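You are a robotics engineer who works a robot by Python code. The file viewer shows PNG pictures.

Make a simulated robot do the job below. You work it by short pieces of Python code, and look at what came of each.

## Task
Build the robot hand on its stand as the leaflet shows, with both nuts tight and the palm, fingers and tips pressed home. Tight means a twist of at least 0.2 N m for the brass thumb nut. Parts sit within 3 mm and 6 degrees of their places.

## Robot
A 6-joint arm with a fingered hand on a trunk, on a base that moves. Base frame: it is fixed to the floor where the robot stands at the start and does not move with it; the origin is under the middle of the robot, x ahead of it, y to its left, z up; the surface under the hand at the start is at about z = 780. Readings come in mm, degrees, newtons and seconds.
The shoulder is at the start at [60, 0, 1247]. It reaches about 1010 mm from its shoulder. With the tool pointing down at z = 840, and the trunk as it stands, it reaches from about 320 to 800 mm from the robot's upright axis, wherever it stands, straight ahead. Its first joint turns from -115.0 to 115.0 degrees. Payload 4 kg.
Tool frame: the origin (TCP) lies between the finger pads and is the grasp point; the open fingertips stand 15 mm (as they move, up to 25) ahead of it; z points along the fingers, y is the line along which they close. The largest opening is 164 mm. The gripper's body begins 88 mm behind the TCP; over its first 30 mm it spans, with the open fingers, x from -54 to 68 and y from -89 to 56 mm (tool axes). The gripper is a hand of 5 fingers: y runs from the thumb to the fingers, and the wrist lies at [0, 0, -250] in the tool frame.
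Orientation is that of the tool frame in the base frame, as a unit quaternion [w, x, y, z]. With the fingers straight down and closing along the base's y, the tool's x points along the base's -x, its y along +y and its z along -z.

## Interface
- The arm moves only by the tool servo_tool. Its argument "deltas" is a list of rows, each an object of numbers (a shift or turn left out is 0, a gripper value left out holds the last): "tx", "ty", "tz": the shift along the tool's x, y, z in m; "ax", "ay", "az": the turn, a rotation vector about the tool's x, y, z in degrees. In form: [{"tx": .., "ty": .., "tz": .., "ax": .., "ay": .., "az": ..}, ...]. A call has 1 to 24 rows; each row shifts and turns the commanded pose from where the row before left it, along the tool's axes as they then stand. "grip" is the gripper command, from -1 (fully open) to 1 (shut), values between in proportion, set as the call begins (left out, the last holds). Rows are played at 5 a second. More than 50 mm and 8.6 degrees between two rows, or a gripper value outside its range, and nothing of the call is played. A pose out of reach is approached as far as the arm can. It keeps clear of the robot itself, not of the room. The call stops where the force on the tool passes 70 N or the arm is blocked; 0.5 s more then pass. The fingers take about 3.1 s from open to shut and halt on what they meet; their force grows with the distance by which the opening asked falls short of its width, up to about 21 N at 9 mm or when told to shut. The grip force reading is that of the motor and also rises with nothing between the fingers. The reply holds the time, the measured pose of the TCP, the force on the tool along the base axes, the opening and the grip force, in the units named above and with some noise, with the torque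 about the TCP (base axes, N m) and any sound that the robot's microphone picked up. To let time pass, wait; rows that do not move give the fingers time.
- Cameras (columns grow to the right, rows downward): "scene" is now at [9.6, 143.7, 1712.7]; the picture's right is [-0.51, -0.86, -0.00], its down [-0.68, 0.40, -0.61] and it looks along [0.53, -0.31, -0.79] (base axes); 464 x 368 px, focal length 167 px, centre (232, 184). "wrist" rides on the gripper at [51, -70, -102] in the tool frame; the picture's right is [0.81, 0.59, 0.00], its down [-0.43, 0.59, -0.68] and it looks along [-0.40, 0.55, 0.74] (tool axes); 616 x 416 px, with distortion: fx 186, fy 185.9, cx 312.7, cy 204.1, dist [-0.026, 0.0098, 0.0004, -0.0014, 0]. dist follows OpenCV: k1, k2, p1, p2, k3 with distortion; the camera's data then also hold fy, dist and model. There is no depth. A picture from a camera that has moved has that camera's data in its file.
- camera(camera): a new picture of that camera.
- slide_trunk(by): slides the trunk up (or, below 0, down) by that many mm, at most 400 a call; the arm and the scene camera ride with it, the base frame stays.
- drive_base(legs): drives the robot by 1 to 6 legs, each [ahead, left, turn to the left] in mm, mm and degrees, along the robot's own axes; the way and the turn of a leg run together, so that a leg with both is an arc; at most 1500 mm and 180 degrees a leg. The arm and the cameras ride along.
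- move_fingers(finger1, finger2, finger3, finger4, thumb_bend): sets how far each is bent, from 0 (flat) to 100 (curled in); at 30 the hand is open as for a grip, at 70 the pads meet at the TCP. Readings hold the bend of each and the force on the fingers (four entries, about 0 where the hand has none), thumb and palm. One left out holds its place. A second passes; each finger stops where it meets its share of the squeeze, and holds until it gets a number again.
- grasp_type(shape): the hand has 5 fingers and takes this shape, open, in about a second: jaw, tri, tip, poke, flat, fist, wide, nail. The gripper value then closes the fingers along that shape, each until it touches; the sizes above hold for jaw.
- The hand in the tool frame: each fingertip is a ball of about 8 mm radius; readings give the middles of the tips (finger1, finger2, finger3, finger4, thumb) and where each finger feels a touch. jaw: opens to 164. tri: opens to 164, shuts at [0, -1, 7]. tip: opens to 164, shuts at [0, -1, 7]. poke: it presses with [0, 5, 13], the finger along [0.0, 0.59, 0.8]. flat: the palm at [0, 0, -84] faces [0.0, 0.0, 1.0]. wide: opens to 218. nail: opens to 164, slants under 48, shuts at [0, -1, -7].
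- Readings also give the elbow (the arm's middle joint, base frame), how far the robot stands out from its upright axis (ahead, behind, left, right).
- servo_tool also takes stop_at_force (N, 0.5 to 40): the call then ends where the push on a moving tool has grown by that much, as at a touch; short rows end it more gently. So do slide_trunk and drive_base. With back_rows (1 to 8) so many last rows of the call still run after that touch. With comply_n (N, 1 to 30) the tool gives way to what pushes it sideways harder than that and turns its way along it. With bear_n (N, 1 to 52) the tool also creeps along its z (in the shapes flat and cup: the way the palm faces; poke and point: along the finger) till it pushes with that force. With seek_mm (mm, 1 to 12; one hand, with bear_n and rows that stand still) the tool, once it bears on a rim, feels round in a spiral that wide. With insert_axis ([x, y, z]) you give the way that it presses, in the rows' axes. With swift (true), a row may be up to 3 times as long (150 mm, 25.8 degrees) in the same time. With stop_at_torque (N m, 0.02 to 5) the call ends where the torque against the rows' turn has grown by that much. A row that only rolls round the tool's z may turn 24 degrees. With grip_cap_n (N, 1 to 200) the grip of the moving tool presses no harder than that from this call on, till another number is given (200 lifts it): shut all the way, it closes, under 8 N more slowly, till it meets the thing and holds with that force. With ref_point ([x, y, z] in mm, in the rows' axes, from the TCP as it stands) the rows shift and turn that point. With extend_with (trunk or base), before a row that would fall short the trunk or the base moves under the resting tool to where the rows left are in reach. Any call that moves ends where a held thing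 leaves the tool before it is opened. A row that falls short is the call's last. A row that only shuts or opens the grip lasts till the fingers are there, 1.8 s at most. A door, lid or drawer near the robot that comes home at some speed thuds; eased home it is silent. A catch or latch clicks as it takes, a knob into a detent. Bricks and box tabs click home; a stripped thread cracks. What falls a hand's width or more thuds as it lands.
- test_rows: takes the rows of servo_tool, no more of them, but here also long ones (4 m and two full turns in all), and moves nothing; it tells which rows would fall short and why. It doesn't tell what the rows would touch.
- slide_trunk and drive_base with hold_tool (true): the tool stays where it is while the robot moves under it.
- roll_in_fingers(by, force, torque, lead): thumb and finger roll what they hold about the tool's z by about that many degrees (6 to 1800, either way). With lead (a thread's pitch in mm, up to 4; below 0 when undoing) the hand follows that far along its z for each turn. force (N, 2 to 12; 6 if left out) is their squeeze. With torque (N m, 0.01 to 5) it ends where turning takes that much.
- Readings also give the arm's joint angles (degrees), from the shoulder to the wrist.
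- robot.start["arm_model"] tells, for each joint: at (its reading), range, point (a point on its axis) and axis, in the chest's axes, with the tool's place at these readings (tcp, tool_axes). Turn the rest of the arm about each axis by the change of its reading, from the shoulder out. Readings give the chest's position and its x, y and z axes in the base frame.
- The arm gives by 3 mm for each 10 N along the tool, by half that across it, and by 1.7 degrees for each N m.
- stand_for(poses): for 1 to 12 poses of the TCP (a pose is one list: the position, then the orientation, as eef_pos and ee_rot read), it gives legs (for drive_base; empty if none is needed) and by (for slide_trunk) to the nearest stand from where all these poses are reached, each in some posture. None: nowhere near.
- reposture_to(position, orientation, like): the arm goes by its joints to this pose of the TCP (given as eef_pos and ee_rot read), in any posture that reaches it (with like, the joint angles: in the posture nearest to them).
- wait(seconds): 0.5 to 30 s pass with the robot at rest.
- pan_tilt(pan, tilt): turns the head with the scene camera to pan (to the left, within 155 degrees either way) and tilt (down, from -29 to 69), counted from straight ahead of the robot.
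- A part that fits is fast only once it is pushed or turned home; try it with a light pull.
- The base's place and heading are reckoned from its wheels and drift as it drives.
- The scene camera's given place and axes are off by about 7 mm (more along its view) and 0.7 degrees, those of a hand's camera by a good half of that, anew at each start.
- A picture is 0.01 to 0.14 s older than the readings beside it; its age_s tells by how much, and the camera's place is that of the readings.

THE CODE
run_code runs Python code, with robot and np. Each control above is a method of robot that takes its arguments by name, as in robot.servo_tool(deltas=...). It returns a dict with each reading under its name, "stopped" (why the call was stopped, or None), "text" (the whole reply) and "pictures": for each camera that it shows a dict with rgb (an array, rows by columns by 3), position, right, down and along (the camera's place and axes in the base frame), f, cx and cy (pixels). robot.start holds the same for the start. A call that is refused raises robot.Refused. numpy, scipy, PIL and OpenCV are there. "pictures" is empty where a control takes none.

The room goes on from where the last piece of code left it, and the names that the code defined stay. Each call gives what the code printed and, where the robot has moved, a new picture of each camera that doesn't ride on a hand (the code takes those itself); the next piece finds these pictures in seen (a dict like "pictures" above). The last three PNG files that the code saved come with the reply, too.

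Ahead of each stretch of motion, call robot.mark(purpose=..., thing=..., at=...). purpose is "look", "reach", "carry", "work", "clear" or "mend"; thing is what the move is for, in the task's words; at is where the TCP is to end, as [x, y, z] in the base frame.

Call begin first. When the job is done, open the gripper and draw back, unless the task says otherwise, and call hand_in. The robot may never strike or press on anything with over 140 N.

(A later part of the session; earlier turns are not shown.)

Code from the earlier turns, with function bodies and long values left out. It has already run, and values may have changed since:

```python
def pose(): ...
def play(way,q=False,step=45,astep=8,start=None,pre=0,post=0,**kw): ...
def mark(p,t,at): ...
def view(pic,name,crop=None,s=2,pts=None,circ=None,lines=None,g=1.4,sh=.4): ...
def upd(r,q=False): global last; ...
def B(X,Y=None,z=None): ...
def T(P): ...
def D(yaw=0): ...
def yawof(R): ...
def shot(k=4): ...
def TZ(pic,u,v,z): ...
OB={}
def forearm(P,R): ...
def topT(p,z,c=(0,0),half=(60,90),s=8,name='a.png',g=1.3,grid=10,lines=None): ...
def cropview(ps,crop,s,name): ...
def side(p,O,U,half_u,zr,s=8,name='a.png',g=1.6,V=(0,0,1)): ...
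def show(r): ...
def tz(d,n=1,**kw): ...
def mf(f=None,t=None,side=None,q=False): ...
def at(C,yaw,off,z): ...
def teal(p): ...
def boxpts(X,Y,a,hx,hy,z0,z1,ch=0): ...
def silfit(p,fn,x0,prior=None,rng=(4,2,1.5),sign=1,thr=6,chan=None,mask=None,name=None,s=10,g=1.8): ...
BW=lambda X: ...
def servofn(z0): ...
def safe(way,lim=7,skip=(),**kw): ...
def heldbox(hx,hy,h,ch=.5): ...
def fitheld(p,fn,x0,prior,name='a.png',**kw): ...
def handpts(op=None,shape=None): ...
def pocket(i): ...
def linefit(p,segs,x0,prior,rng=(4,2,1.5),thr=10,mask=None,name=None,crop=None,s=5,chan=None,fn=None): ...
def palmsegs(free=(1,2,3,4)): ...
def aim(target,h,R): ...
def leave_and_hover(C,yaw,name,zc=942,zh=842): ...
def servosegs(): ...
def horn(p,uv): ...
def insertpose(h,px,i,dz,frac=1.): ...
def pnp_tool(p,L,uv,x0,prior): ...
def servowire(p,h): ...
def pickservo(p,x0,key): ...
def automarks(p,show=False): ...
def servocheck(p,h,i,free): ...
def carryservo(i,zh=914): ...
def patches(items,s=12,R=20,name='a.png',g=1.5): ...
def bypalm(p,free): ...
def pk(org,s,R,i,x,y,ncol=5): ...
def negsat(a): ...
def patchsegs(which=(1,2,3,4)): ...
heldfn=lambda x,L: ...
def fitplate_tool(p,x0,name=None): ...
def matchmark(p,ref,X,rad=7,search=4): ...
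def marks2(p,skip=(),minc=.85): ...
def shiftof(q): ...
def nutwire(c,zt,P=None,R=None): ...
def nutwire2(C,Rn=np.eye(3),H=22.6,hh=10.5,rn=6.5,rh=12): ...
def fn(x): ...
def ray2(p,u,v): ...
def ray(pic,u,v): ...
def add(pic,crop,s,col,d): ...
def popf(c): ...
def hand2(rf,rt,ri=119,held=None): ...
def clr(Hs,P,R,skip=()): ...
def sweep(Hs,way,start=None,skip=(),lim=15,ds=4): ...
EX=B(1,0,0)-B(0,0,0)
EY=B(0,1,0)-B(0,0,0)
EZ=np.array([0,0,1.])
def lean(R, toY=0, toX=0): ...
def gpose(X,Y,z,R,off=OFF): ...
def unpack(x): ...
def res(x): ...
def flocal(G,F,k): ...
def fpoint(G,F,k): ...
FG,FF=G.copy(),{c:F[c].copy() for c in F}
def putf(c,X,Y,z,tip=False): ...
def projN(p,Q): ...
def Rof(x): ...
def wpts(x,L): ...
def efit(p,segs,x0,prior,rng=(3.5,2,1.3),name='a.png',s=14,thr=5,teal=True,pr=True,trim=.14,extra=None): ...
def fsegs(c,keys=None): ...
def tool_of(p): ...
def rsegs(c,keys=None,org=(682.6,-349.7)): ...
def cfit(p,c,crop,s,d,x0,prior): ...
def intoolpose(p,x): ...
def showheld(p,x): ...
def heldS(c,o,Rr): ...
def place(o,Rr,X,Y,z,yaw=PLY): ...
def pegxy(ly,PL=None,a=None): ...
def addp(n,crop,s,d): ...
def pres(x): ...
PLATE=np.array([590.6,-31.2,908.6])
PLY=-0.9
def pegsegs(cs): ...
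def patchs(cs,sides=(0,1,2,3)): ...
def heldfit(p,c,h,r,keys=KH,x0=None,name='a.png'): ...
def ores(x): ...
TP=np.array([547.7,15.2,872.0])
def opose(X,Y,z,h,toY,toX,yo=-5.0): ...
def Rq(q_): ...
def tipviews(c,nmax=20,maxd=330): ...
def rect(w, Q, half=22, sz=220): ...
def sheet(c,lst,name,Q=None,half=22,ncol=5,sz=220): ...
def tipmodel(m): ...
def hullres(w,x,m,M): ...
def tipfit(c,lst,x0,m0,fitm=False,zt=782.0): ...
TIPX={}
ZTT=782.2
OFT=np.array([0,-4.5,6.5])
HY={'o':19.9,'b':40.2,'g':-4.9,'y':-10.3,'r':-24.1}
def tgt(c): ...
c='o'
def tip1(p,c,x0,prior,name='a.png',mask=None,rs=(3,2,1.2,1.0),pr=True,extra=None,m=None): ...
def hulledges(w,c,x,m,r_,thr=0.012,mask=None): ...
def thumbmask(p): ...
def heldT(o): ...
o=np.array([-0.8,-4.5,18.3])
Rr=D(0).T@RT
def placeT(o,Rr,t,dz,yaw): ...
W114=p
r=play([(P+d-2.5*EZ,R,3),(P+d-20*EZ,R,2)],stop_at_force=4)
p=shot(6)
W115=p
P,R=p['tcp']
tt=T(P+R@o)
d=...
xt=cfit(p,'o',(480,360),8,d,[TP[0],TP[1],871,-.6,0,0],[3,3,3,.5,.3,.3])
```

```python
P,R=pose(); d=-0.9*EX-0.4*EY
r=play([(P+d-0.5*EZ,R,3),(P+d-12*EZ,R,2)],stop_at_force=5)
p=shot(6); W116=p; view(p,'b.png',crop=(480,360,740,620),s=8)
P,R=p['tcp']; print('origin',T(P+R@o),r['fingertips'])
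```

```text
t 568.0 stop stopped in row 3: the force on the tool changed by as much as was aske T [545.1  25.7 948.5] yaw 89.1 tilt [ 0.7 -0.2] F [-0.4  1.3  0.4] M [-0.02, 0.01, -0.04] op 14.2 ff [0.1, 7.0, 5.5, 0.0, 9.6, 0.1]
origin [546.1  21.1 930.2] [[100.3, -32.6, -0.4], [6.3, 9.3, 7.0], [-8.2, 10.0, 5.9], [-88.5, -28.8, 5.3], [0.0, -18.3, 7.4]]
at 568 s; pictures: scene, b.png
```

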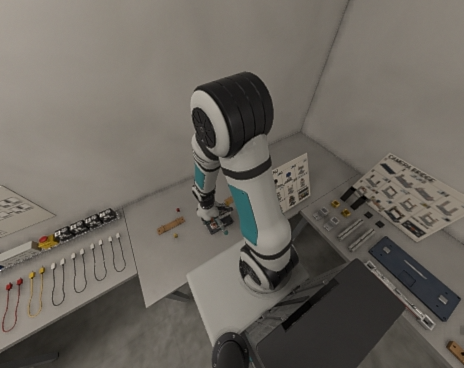

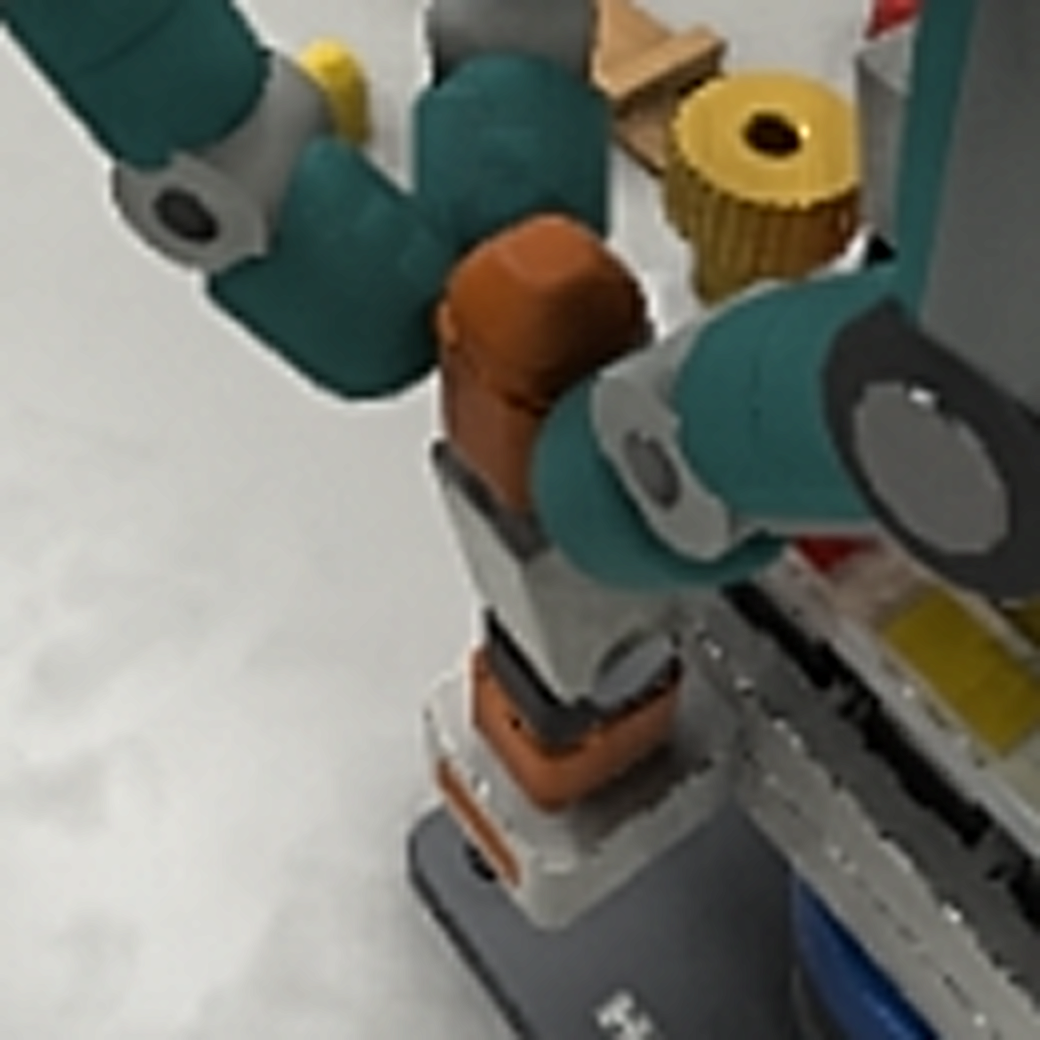

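```python
P,R=p['tcp']; tt=T(P+R@o)
x=tip1(p,c,[*tt,yawof(R),0,0],[2,2,.1,4,4,4],mask=thumbmask(p),name='a.png'); print(tt)
KO3=['b0-+ b0--','b0-- b0+-','b0-+ b1-+','b0+- b1+-','k0-+ k0--','w0-+ w0--','w0-+ w1-+','w1-+ w1--','k0-+ k1-+']
for W_ in (W114,W115,W116):
    d0=xt.copy() if W_ is not W114 else np.array([550.8,13.2,870.5,-.8,0,0])
    d0[2]=870.5
    if W_ is not W114: d0[:2]=(548.0,14.4)
    xx=efit(W_,fsegs('o',KO3),d0,[.5,.5,.05,.3,.1,.1],name='c.png',rng=(1.8,1.2))
    Pw,Rw=W_['tcp']; xx2=tip1(W_,c,[*T(Pw+Rw@o),yawof(Rw),0,0],[2,2,.1,4,4,4],mask=thumbmask(W_),name=None)
    print('  tip - peg',(xx2[:3]-T(wpts(xx,[-2.3,6.5,52.3])[0])).round(2))
```

```text
tip o [542.69, 17.97, 930.23, 87.55, -7.17, 8.43] n 59 rms 0.5
[546.1  21.1 930.2]
fit [550.06, 13.14, 870.5, -0.84, -0.0, 0.02] n 61 rms 0.24
tip o [546.83, 21.1, 939.42, 89.27, -1.21, 0.27] n 56 rms 0.34
  tip - peg [-1.   1.4 16.6]
fit [547.58, 14.39, 870.5, -0.86, -0.11, 0.13] n 64 rms 0.27
tip o [544.64, 20.4, 931.32, 87.32, -1.08, 2.95] n 58 rms 0.41
  tip - peg [-0.9 -0.6  8.5]
fit [548.16, 14.41, 870.5, -0.84, -0.11, 0.1] n 64 rms 0.25
tip o [542.69, 17.97, 930.23, 87.55, -7.17, 8.43] n 59 rms 0.5
  tip - peg [-3.4 -3.1  7.4]
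at 568 s; pictures: a.png, c.png
```

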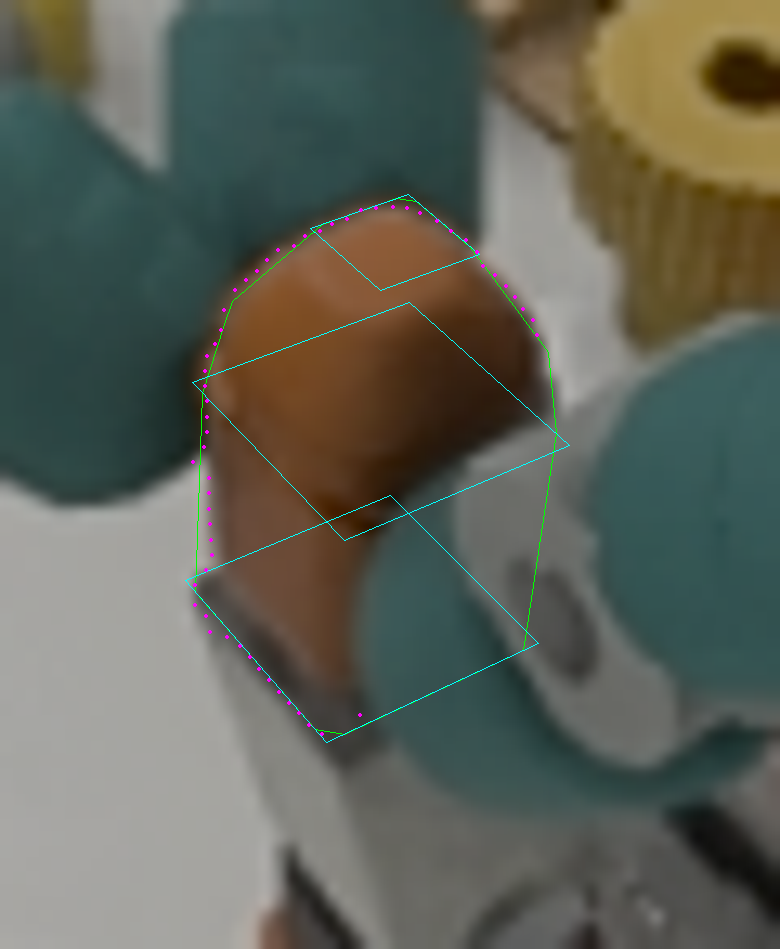

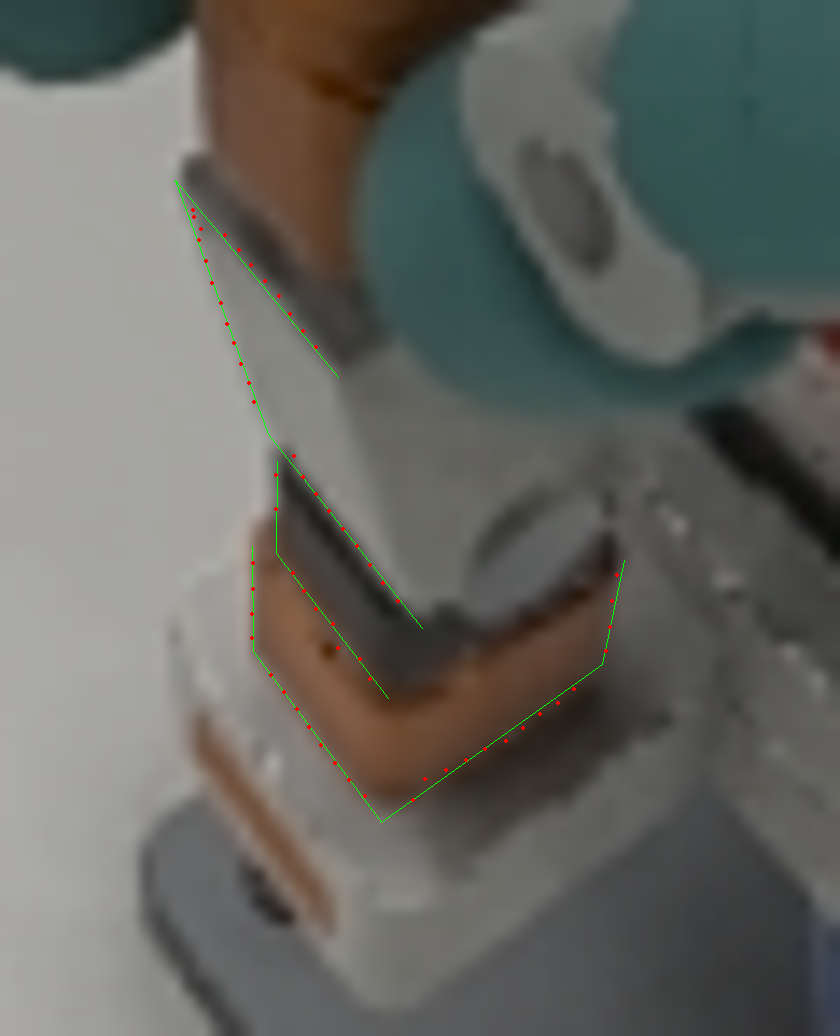

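```python
P,R=pose(); d=0.4*EY
r=play([(P+d-0.5*EZ,R,3),(P+d-11*EZ,R,1.5)],stop_at_force=9)
p=shot(6); W117=p; view(p,'b.png',crop=(480,360,740,620),s=8)
P,R=p['tcp']; print('origin',T(P+R@o),r['fingertips'])
```

```text
t 569.7 stop stopped in row 6: the force on the tool changed by as much as was aske T [544.3  25.6 945.4] yaw 89.0 tilt [ 0.7 -0.1] F [-0.8 -0.   0.3] M [0.02, 0.01, 0.01] op 14.0 ff [0.0, 6.4, 5.4, 0.0, 10.7, 0.0]
origin [545.2  21.1 927.1] [[100.3, -32.6, -0.4], [6.9, 9.7, 6.6], [-8.5, 10.2, 7.4], [-88.5, -28.8, 5.3], [0.0, -18.3, 7.4]]
at 570 s; pictures: scene, b.png
```

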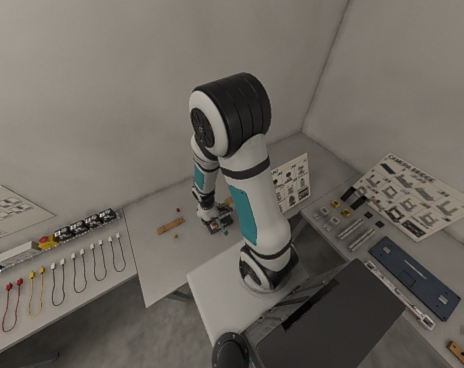

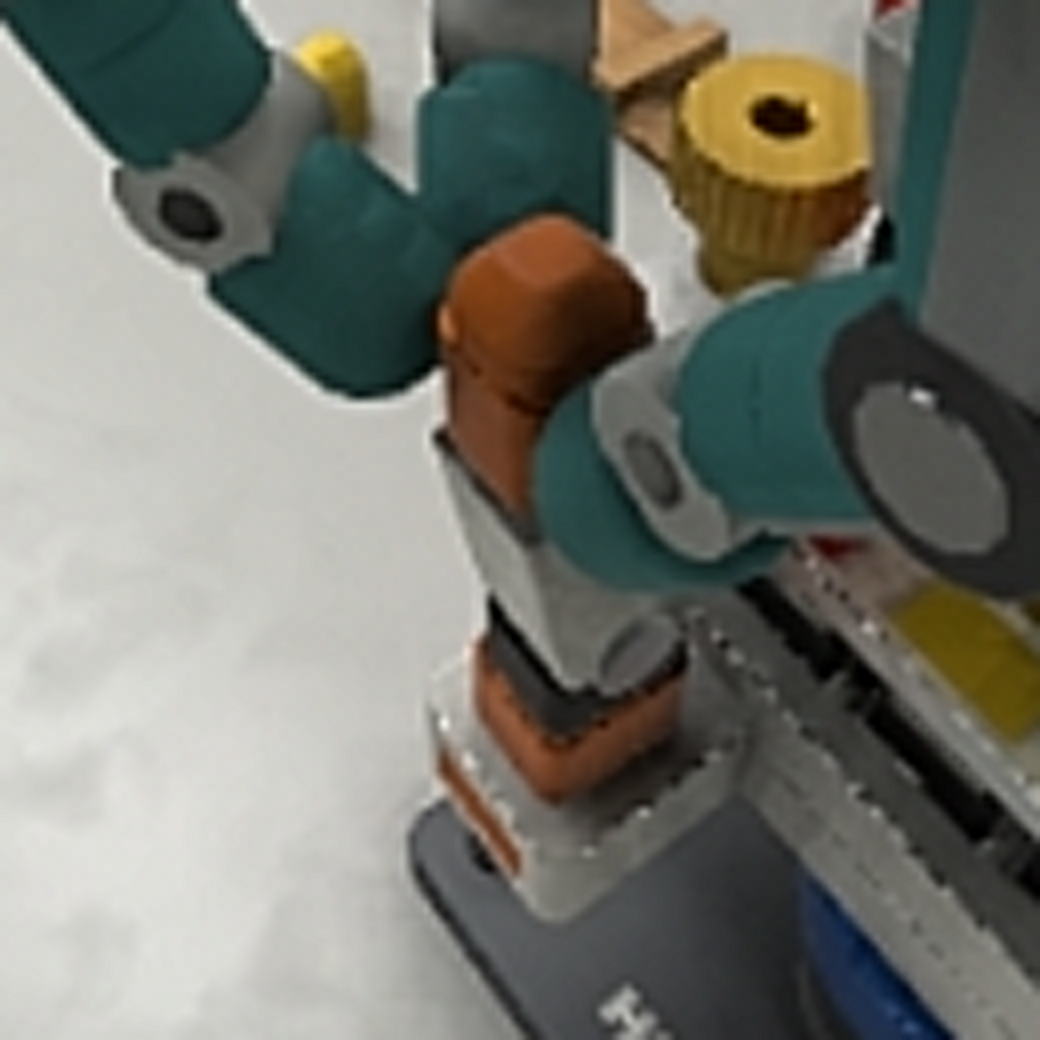

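```python
P,R=pose()
r=play([(P-11*EZ,R,1.5)],pre=2,stop_at_force=18,grip=1,grip_cap_n=20)
p=shot(6); W118=p; view(p,'b.png',crop=(480,360,740,620),s=8)
P,R=p['tcp']; print('origin',T(P+R@o),r['fingertips'])
```

```text
t 572.6 stop stopped in row 10: the force on the tool changed by as much as was ask T [544.2  26.2 940.8] yaw 89.1 tilt [ 0.4 -0. ] F [ 0.2 -2.   5.7] M [-0.0, -0.01, 0.0] op 15.9 ff [0.0, 14.0, 13.1, 0.0, 21.6, 0.0]
  >> ['heard: snap']
origin [545.   21.7 922.5] [[100.3, -32.6, -0.4], [5.1, 10.0, 5.6], [-7.2, 10.4, 6.1], [-88.5, -28.8, 5.3], [0.6, -17.4, 6.1]]
at 573 s; pictures: scene, b.png
```

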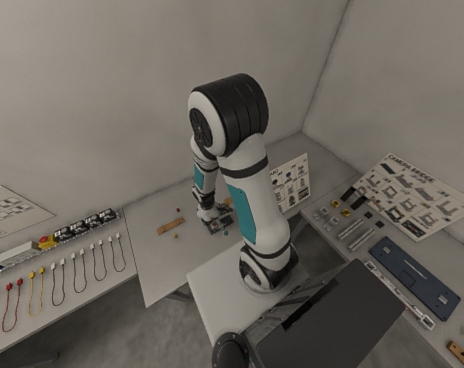

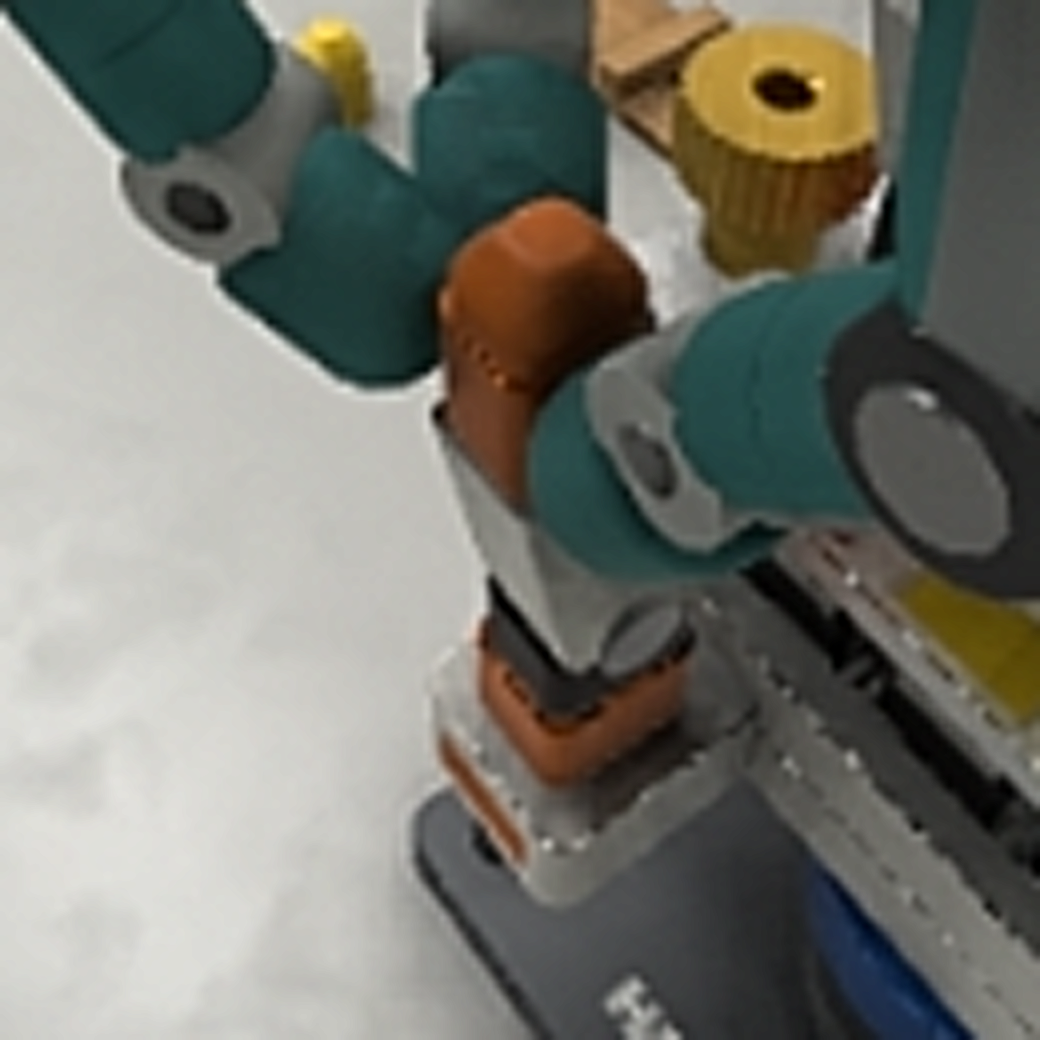

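```python
mark('clear','orange tip',B(545,26,1000))
r=mf(64.8,62.0,side=0); print(r['fingertips'])
t=tgt('o'); OB['Fop']=(t[0],t[1],t[2],t[2]+28,7.8,7.8,0)
P,R=pose()
c='b'; Pg,Rg=gpose(*TIPX[c][:2],ZTT+12,D(HY[c]),OFT)
way=[(P+35*EZ,R,20),(B(560,35,1025),R),(B(690,-30,1030),D(70)),(B(790,-280,920),D(45)),(Pg+48*EZ,Rg,35)]
tp=np.array(r['fingertips']); Hs=hand2(np.hypot(*tp[1,:2]),-tp[4,1],115)
print(sweep(Hs,way,lim=28))
for w in way: print(forearm(*w[:2]))
```

```text
t 573.9 stop  T [544.4  26.2 939.6] yaw 89.1 tilt [ 0.4 -0. ] F [-0.1 -0.3 -0.2] M [-0.05, 0.03, 0.01] op 98.9 ff [0.1, 0.0, 0.0, 0.1, 0.0, 0.0]
   bend [0.0, 64.0, 64.0, 0.0, 62.0] tips [[11.9, 16.5, 6.1], [-12.1, 17.6, 6.4], [0.0, -23.7, 6.2]] touch []
[[112.1, -36.0, -11.7], [11.9, 16.5, 6.1], [-12.1, 17.6, 6.4], [-112.6, -35.7, -10.2], [0.0, -23.7, 6.2]]
{'Fo/th': 2.7, 'Fo/f3': 4.8, 'Fo/f2': 5.5, 'nutL/f3': 13.8, 'palm/f3': 17.5, 'Fy/th': 18.2, 'Fg/th': 19.9, 'Fr/th': 20.5, 'Fy/f4': 20.8, 'Fr/f4': 23.6, 'palm/th': 24.0, 'Fr/f3': 24.2, 'Tb/th': 25.2, 'Tb/f3': 26.0, 'Tb/f2': 26.0}
(234, [-8.0, 14.0, 0.0, 143.0, -0.0, 23.0, -81.0], 0.0)
(271, [-9.0, 7.0, 0.0, 140.0, -0.0, 33.0, -80.0], 0.0)
(247, [2.0, 22.0, 0.0, 117.0, 0.0, 41.0, -72.0], 0.0)
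(159, [25.0, 53.0, 0.0, 81.0, 0.0, 45.0, -70.0], 0.0)
(101, [34.0, 73.0, 0.0, 54.0, 0.0, 53.0, -74.0], 0.0)
at 574 s; pictures: scene
```

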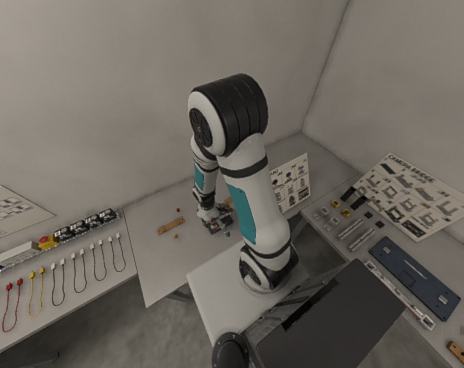

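```python
OFT=np.array([0,-3.7,6.5]); Pg,Rg=gpose(*TIPX[c][:2],ZTT+12,D(HY[c]),OFT); way[-1]=(Pg+48*EZ,Rg,35)
mark('reach','blue tip',Pg)
r=play(way,post=1,grip_cap_n=12); print(r['fingertips'])
p=shot(6); W119=p; view(p,'b.png')
x=tip1(p,c,[*TIPX[c][:2],ZTT,HY[c],0,0],[3,3,.1,4,.1,.1])
```

```text
t 579.2 stop  T [ 800.7 -407.7  848.1] yaw 40.4 tilt [-0.  -0.1] F [-0.4  0.1  0.4] M [-0.01, -0.03, 0.0] op 98.6 ff [0.1, 0.1, 0.0, 0.0, 0.0, 0.0]
[[112.1, -36.0, -11.7], [11.9, 16.5, 6.1], [-12.1, 17.6, 6.4], [-112.2, -37.1, -9.8], [0.0, -23.7, 6.2]]
tip b [796.96, -412.14, 782.2, 39.53, -0.0, 0.01] n 51 rms 0.31
at 579 s; pictures: scene, b.png, a.png
```

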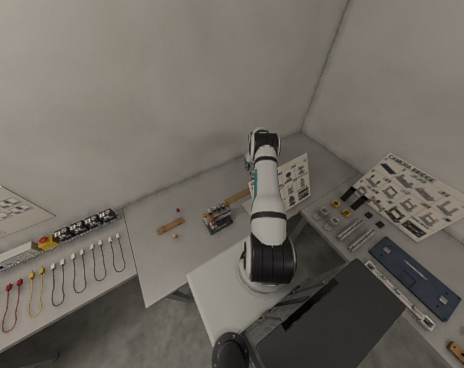

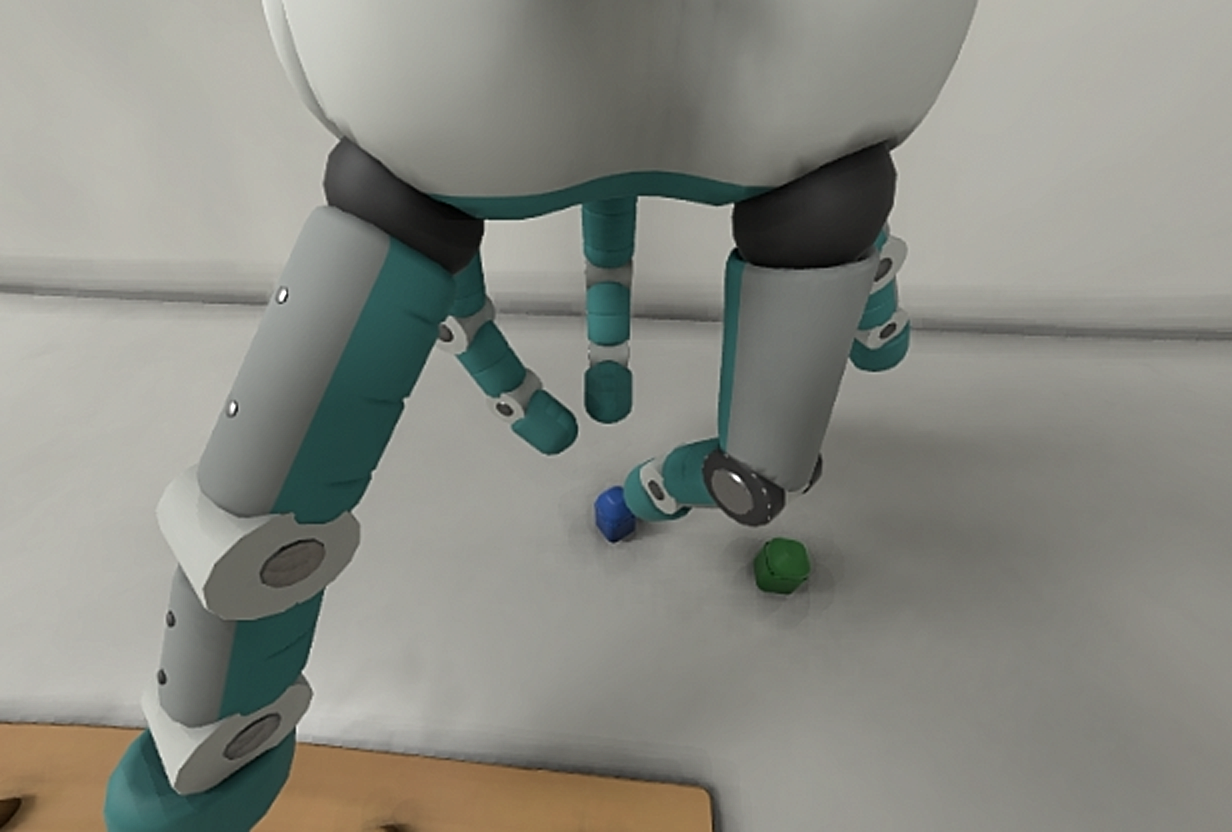

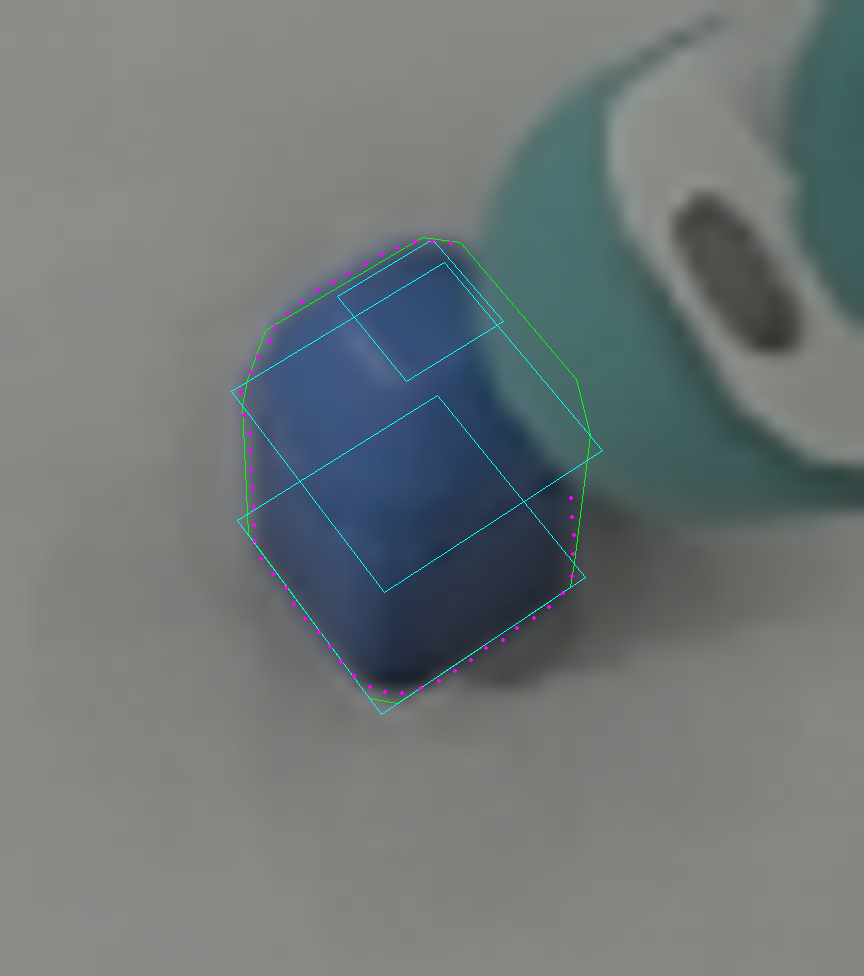

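```python
xg1=tip1(p,'g',[*TIPX['g'][:2],ZTT,HY['g'],0,0],[3,3,.1,4,.1,.1],name=None)
Pg,Rg=gpose(796.9,-411.9,ZTT+12,D(39.8),OFT)
r=play([(Pg+22*EZ,Rg,12),(Pg,Rg,6)],stop_at_force=3,post=1); print(T(Pg))
p=shot(6); W120=p
x=tip1(p,c,[796.9,-411.9,ZTT,39.8,0,0],[3,3,.3,3,.1,.1],mask=thumbmask(p))
P,R=p['tcp']; print('grip point in tool',R.T@(wpts(x,[0,0,12])[0]-P),'yaw diff',x[3]-yawof(R))
xg2=tip1(p,'g',xg1,[3,3,.1,4,.1,.1],name='b.png')
```

```text
tip g [777.58, -485.21, 782.2, -3.81, 0.01, 0.01] n 79 rms 0.31
t 581.5 stop  T [ 800.2 -408.8  800.6] yaw 40.0 tilt [-0.2  0.2] F [-0.9  0.3 -1.7] M [-0.04, -0.02, -0.02] op 98.6 ff [0.0, 0.0, 0.0, 0.0, 0.0, 0.1]
[ 799.7 -409.5  800.7]
tip b [797.3, -411.87, 782.22, 39.33, 0.01, 0.01] n 70 rms 0.38
grip point in tool [-0.5 -4.2  6.4] yaw diff -0.6207324481158238
tip g [777.68, -484.62, 782.18, -1.51, 0.02, -0.0] n 87 rms 0.43
at 582 s; pictures: scene, a.png, b.png
```

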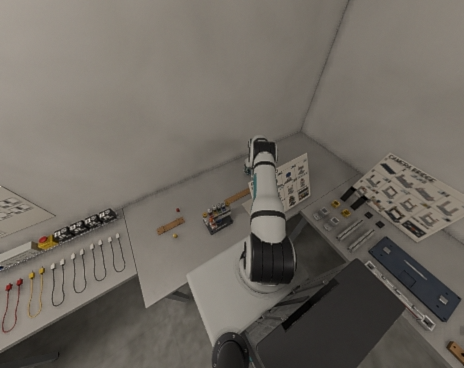

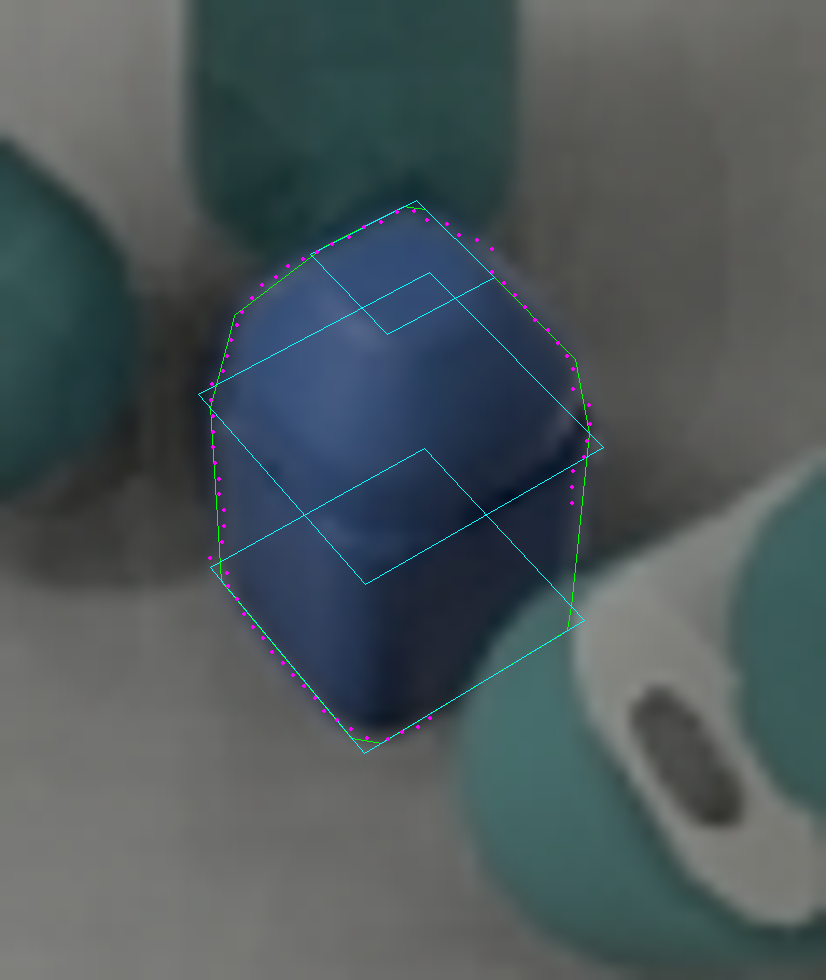

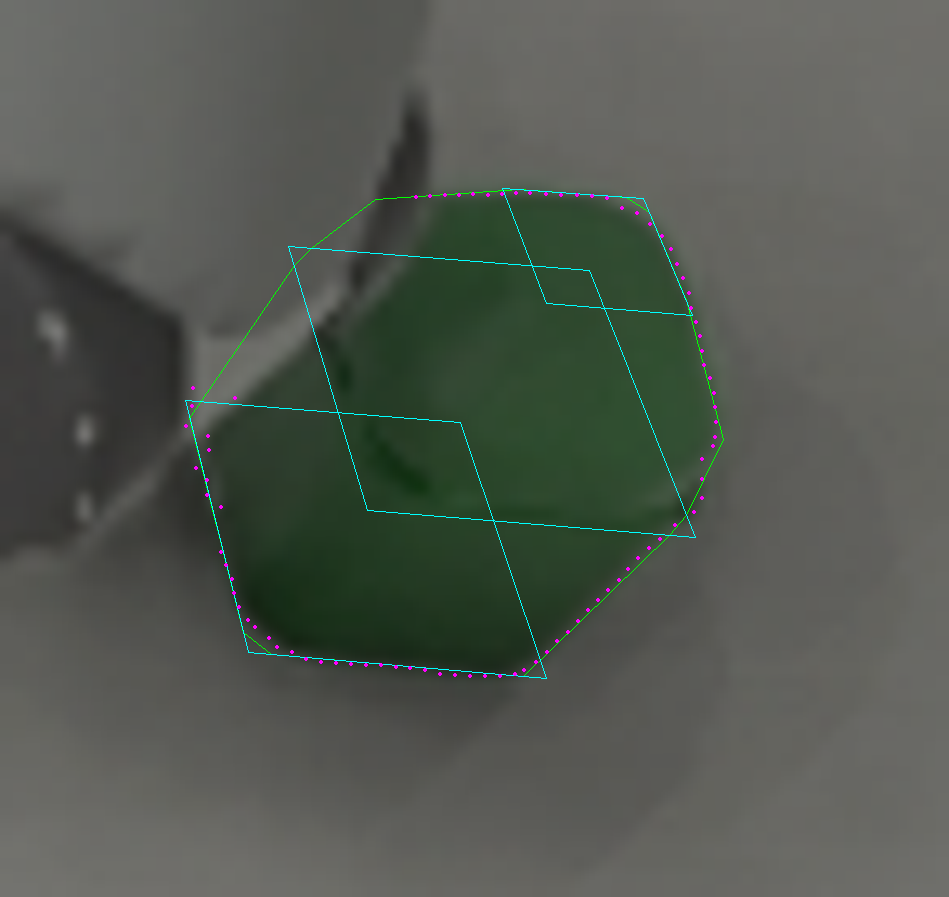

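```python
TIPX['g']=np.array([777.6,-485.0,-3.5]); HY['g']=-3.5
r=robot.servo_tool(deltas=[{'tx':-0.0004}]+[{}]*4,grip=1,grip_cap_n=12); upd(r); print(r['fingertips'],r['gripper_force'])
p=shot(6); W121=p
x=tip1(p,c,x,[3,3,.3,4,4,4],mask=thumbmask(p),name='b.png'); P,R=p['tcp']; o,Rr_=showheld(p,x)
OB.pop('T'+c,None)
def planT(c,o,Rr,via,dx=0,dy=0):
    t=tgt(c); Ph,Rh=placeT(o,Rr,t+[dx,dy,0],15.5,-.9); P,R=pose()
    way=[(P+30*EZ,R,15)]+[(B(*v[:3]),D(v[3]) if len(v)>3 else Rh) for v in via]+[(Ph+40*EZ+12*EX,Rh,30),(Ph+14*EZ+1.5*EX,Rh,14),(Ph,Rh,7)]
    Hh=hand2(12.5,17.5,94,heldT(o)); print(T(Ph),sweep(Hh,way,lim=22)); print([forearm(*w[:2])[::2] for w in way])
    return way,Ph,Rh
way,Ph,Rh=planT(c,o,Rr,[(795,-300,930,30),(700,-100,1035,5)],dy=-1)
```

```text
t 583.0 stop  T [ 800.3 -410.1  801.3] yaw 40.0 tilt [-0.1  0.1] F [-0.4  0.1 -0.7] M [0.02, -0.0, -0.01] op 16.7 ff [0.0, 6.0, 6.0, 0.0, 11.1, 0.0]
[[105.1, -33.4, -4.3], [6.9, 10.9, 5.7], [-7.3, 10.6, 5.1], [-104.0, -35.0, -4.4], [-0.3, -16.7, 6.7]] 11.6
tip b [797.76, -411.73, 782.2, 39.24, 1.5, 1.31] n 58 rms 0.28
held: origin in tool [ 0.3 -3.  19.1] yaw,pitch(+back),roll [-0.7  0.1  1.8]
[585.  -70.1 990.7] {'Fb/held': 3.5, 'Fg/f2': 7.6, 'Fg/held': 9.3, 'Fb/f2': 11.9, 'Fb/f3': 12.2, 'Fb/th': 12.5, 'Fg/th': 13.7, 'rack/f1': 15.3, 'Fr/f1': 16.7, 'Fg/f3': 19.5}
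[(88, 0.0), (167, 0.0), (220, 0.0), (207, 0.0), (184, 0.0), (173, 0.0)]
at 583 s; pictures: scene, b.png
```

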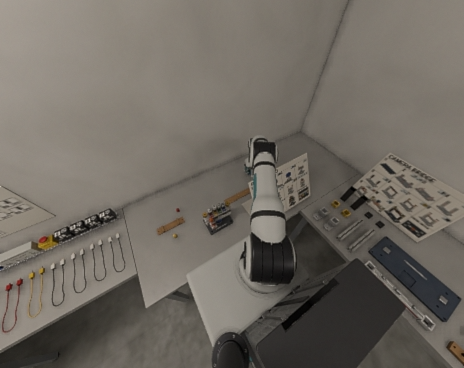

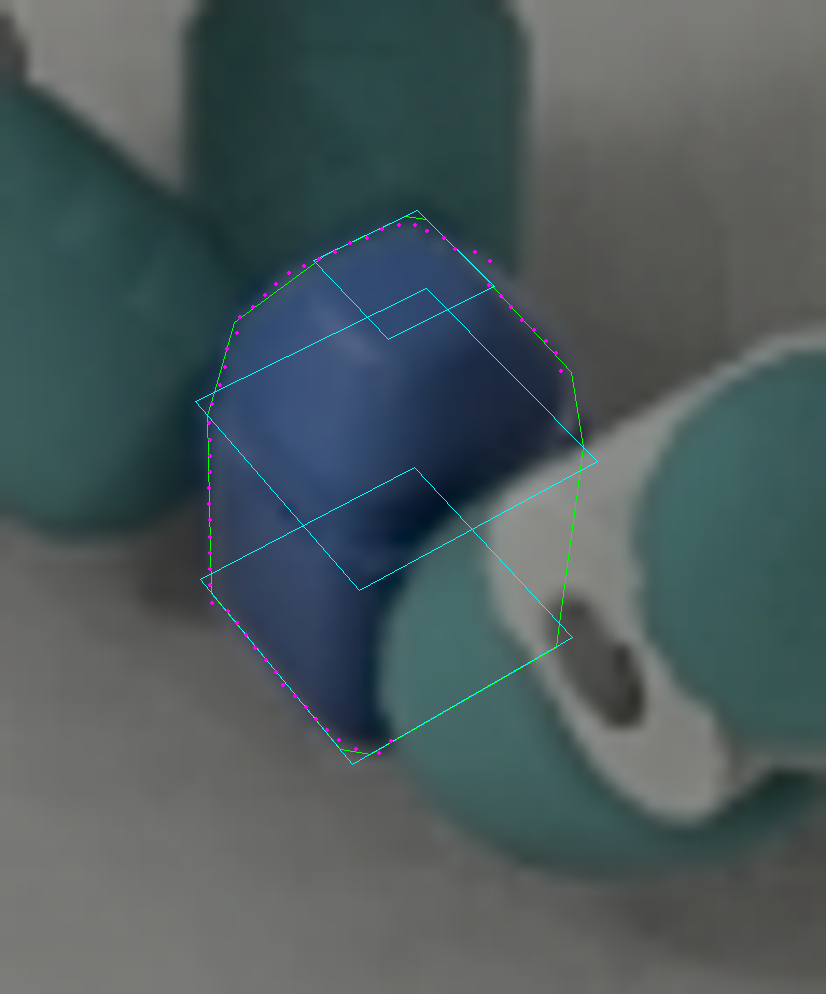

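```python
mark('carry','blue tip',Ph-15.5*EZ)
r=play(way,post=1); print(r['fingertips'])
p=shot(6); W122=p; view(p,'b.png',crop=(380,340,760,720),s=6)
P,R=p['tcp']; tt=T(P+R@o)
x=tip1(p,c,[*tt,yawof(R),0,0],[2,2,.1,4,4,4],mask=thumbmask(p),name='a.png',rs=(1.5,1.0)); print(tt)
view(p,'c.png',crop=(550,430,690,590),s=14)
```

```text
t 588.3 stop  T [585.8 -69.6 990.6] yaw -1.0 tilt [0.1 0.1] F [-1.  -0.2  0.5] M [-0.03, -0.01, -0.04] op 16.2 ff [0.0, 6.6, 6.1, 0.0, 12.5, 0.0]
[[89.3, -29.0, 4.9], [8.1, 10.8, 6.4], [-8.3, 11.3, 6.1], [-88.8, -29.2, 4.3], [-0.3, -16.7, 6.7]]
tip b [582.25, -69.55, 971.5, -0.85, 0.85, -0.29] n 56 rms 0.36
[582.8 -69.2 971.5]
at 588 s; pictures: scene, b.png, a.png, c.png
```

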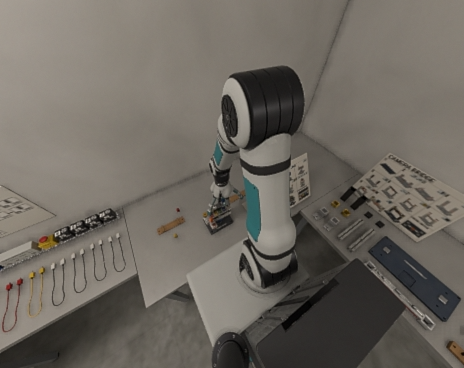

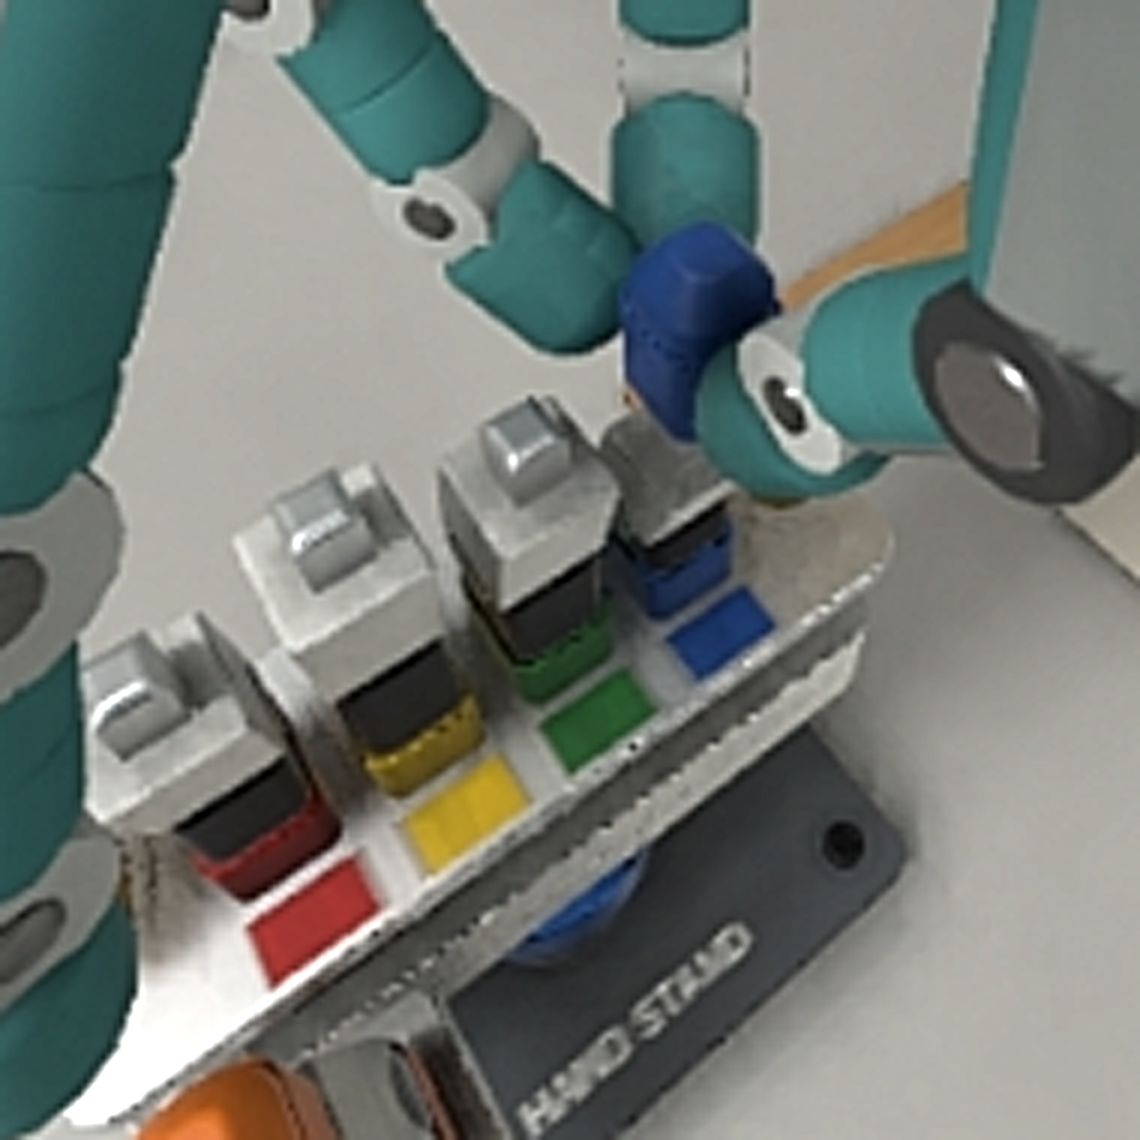

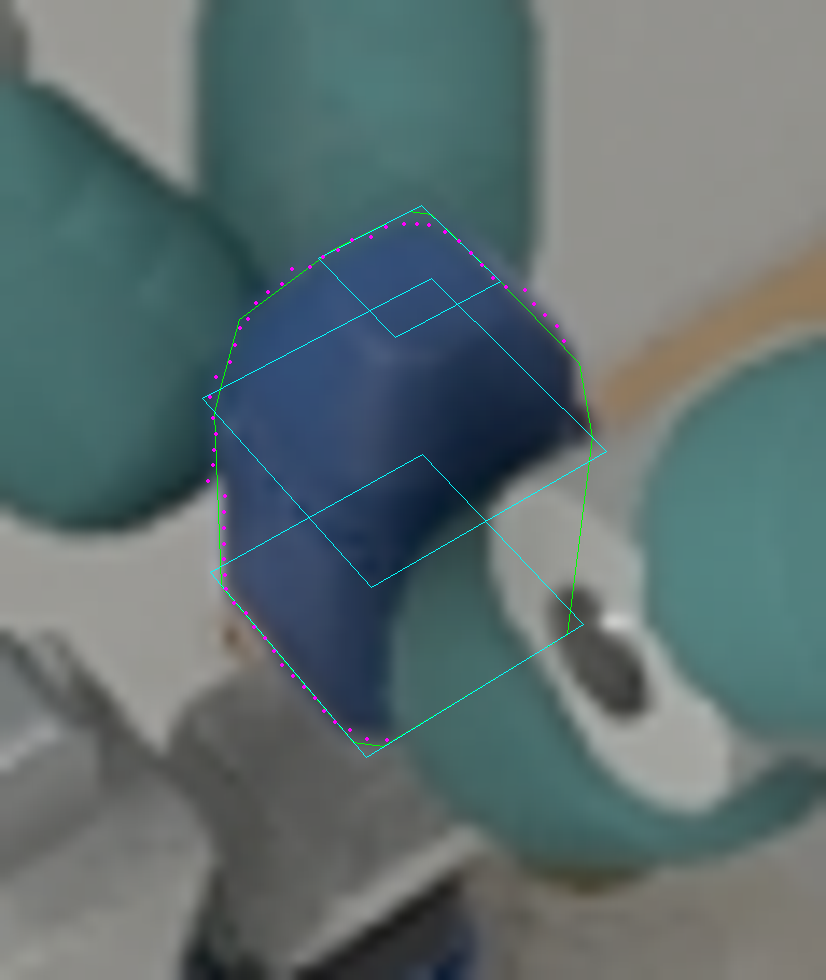

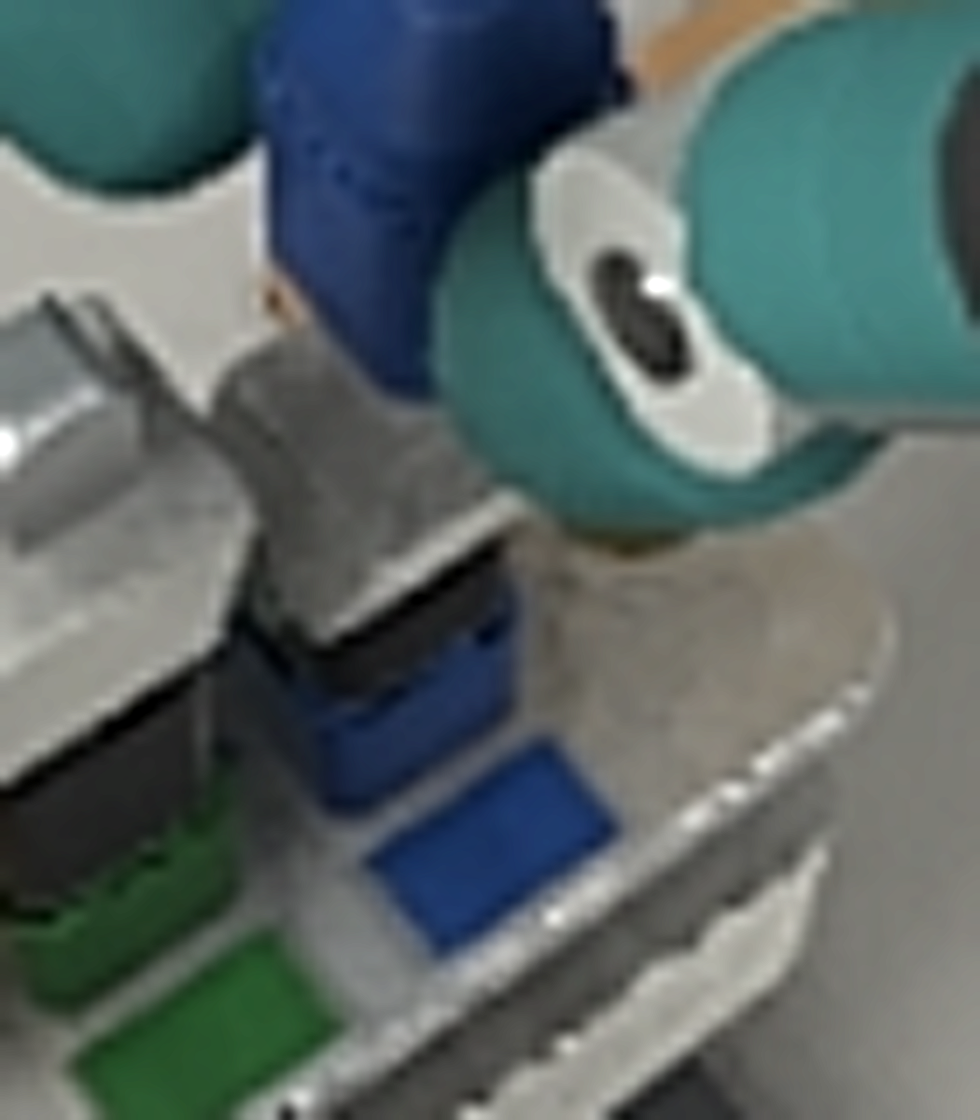

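```python
x1=efit(p,patchs('r')+patchs('y')+patchs('g')+patchs('b'),[*PLATE,PLY,0,0],[2,2,.3,.3,.1,.1],rng=(2.5,1.5,1.2),name='a.png')
L=[]
for cc in 'bgyr':
    t=tgt(cc)
    for a,b in fsegs(cc): L.append(wpts([t[0]+8,t[1]-.1,PLATE[2],PLY,0,0],[a,b]))
view(p,'b.png',crop=(500,380,760,580),s=9,lines=L)
view(p,'c.png',crop=(500,380,760,580),s=9)
print(FG,FF['b'])
```

```text
fit [591.7, -31.06, 908.69, -0.98, -0.0, 0.0] n 125 rms 0.23
[ 10.2   7.9  16.3   9.2   6.5   8.5   8.4   3.9   3.4   9.3   9.7 785.7] [ 682.6 -349.7    0.5    0.     0.2   26.8   -7.9    0.1   47.5]
at 588 s; pictures: a.png, b.png, c.png
```

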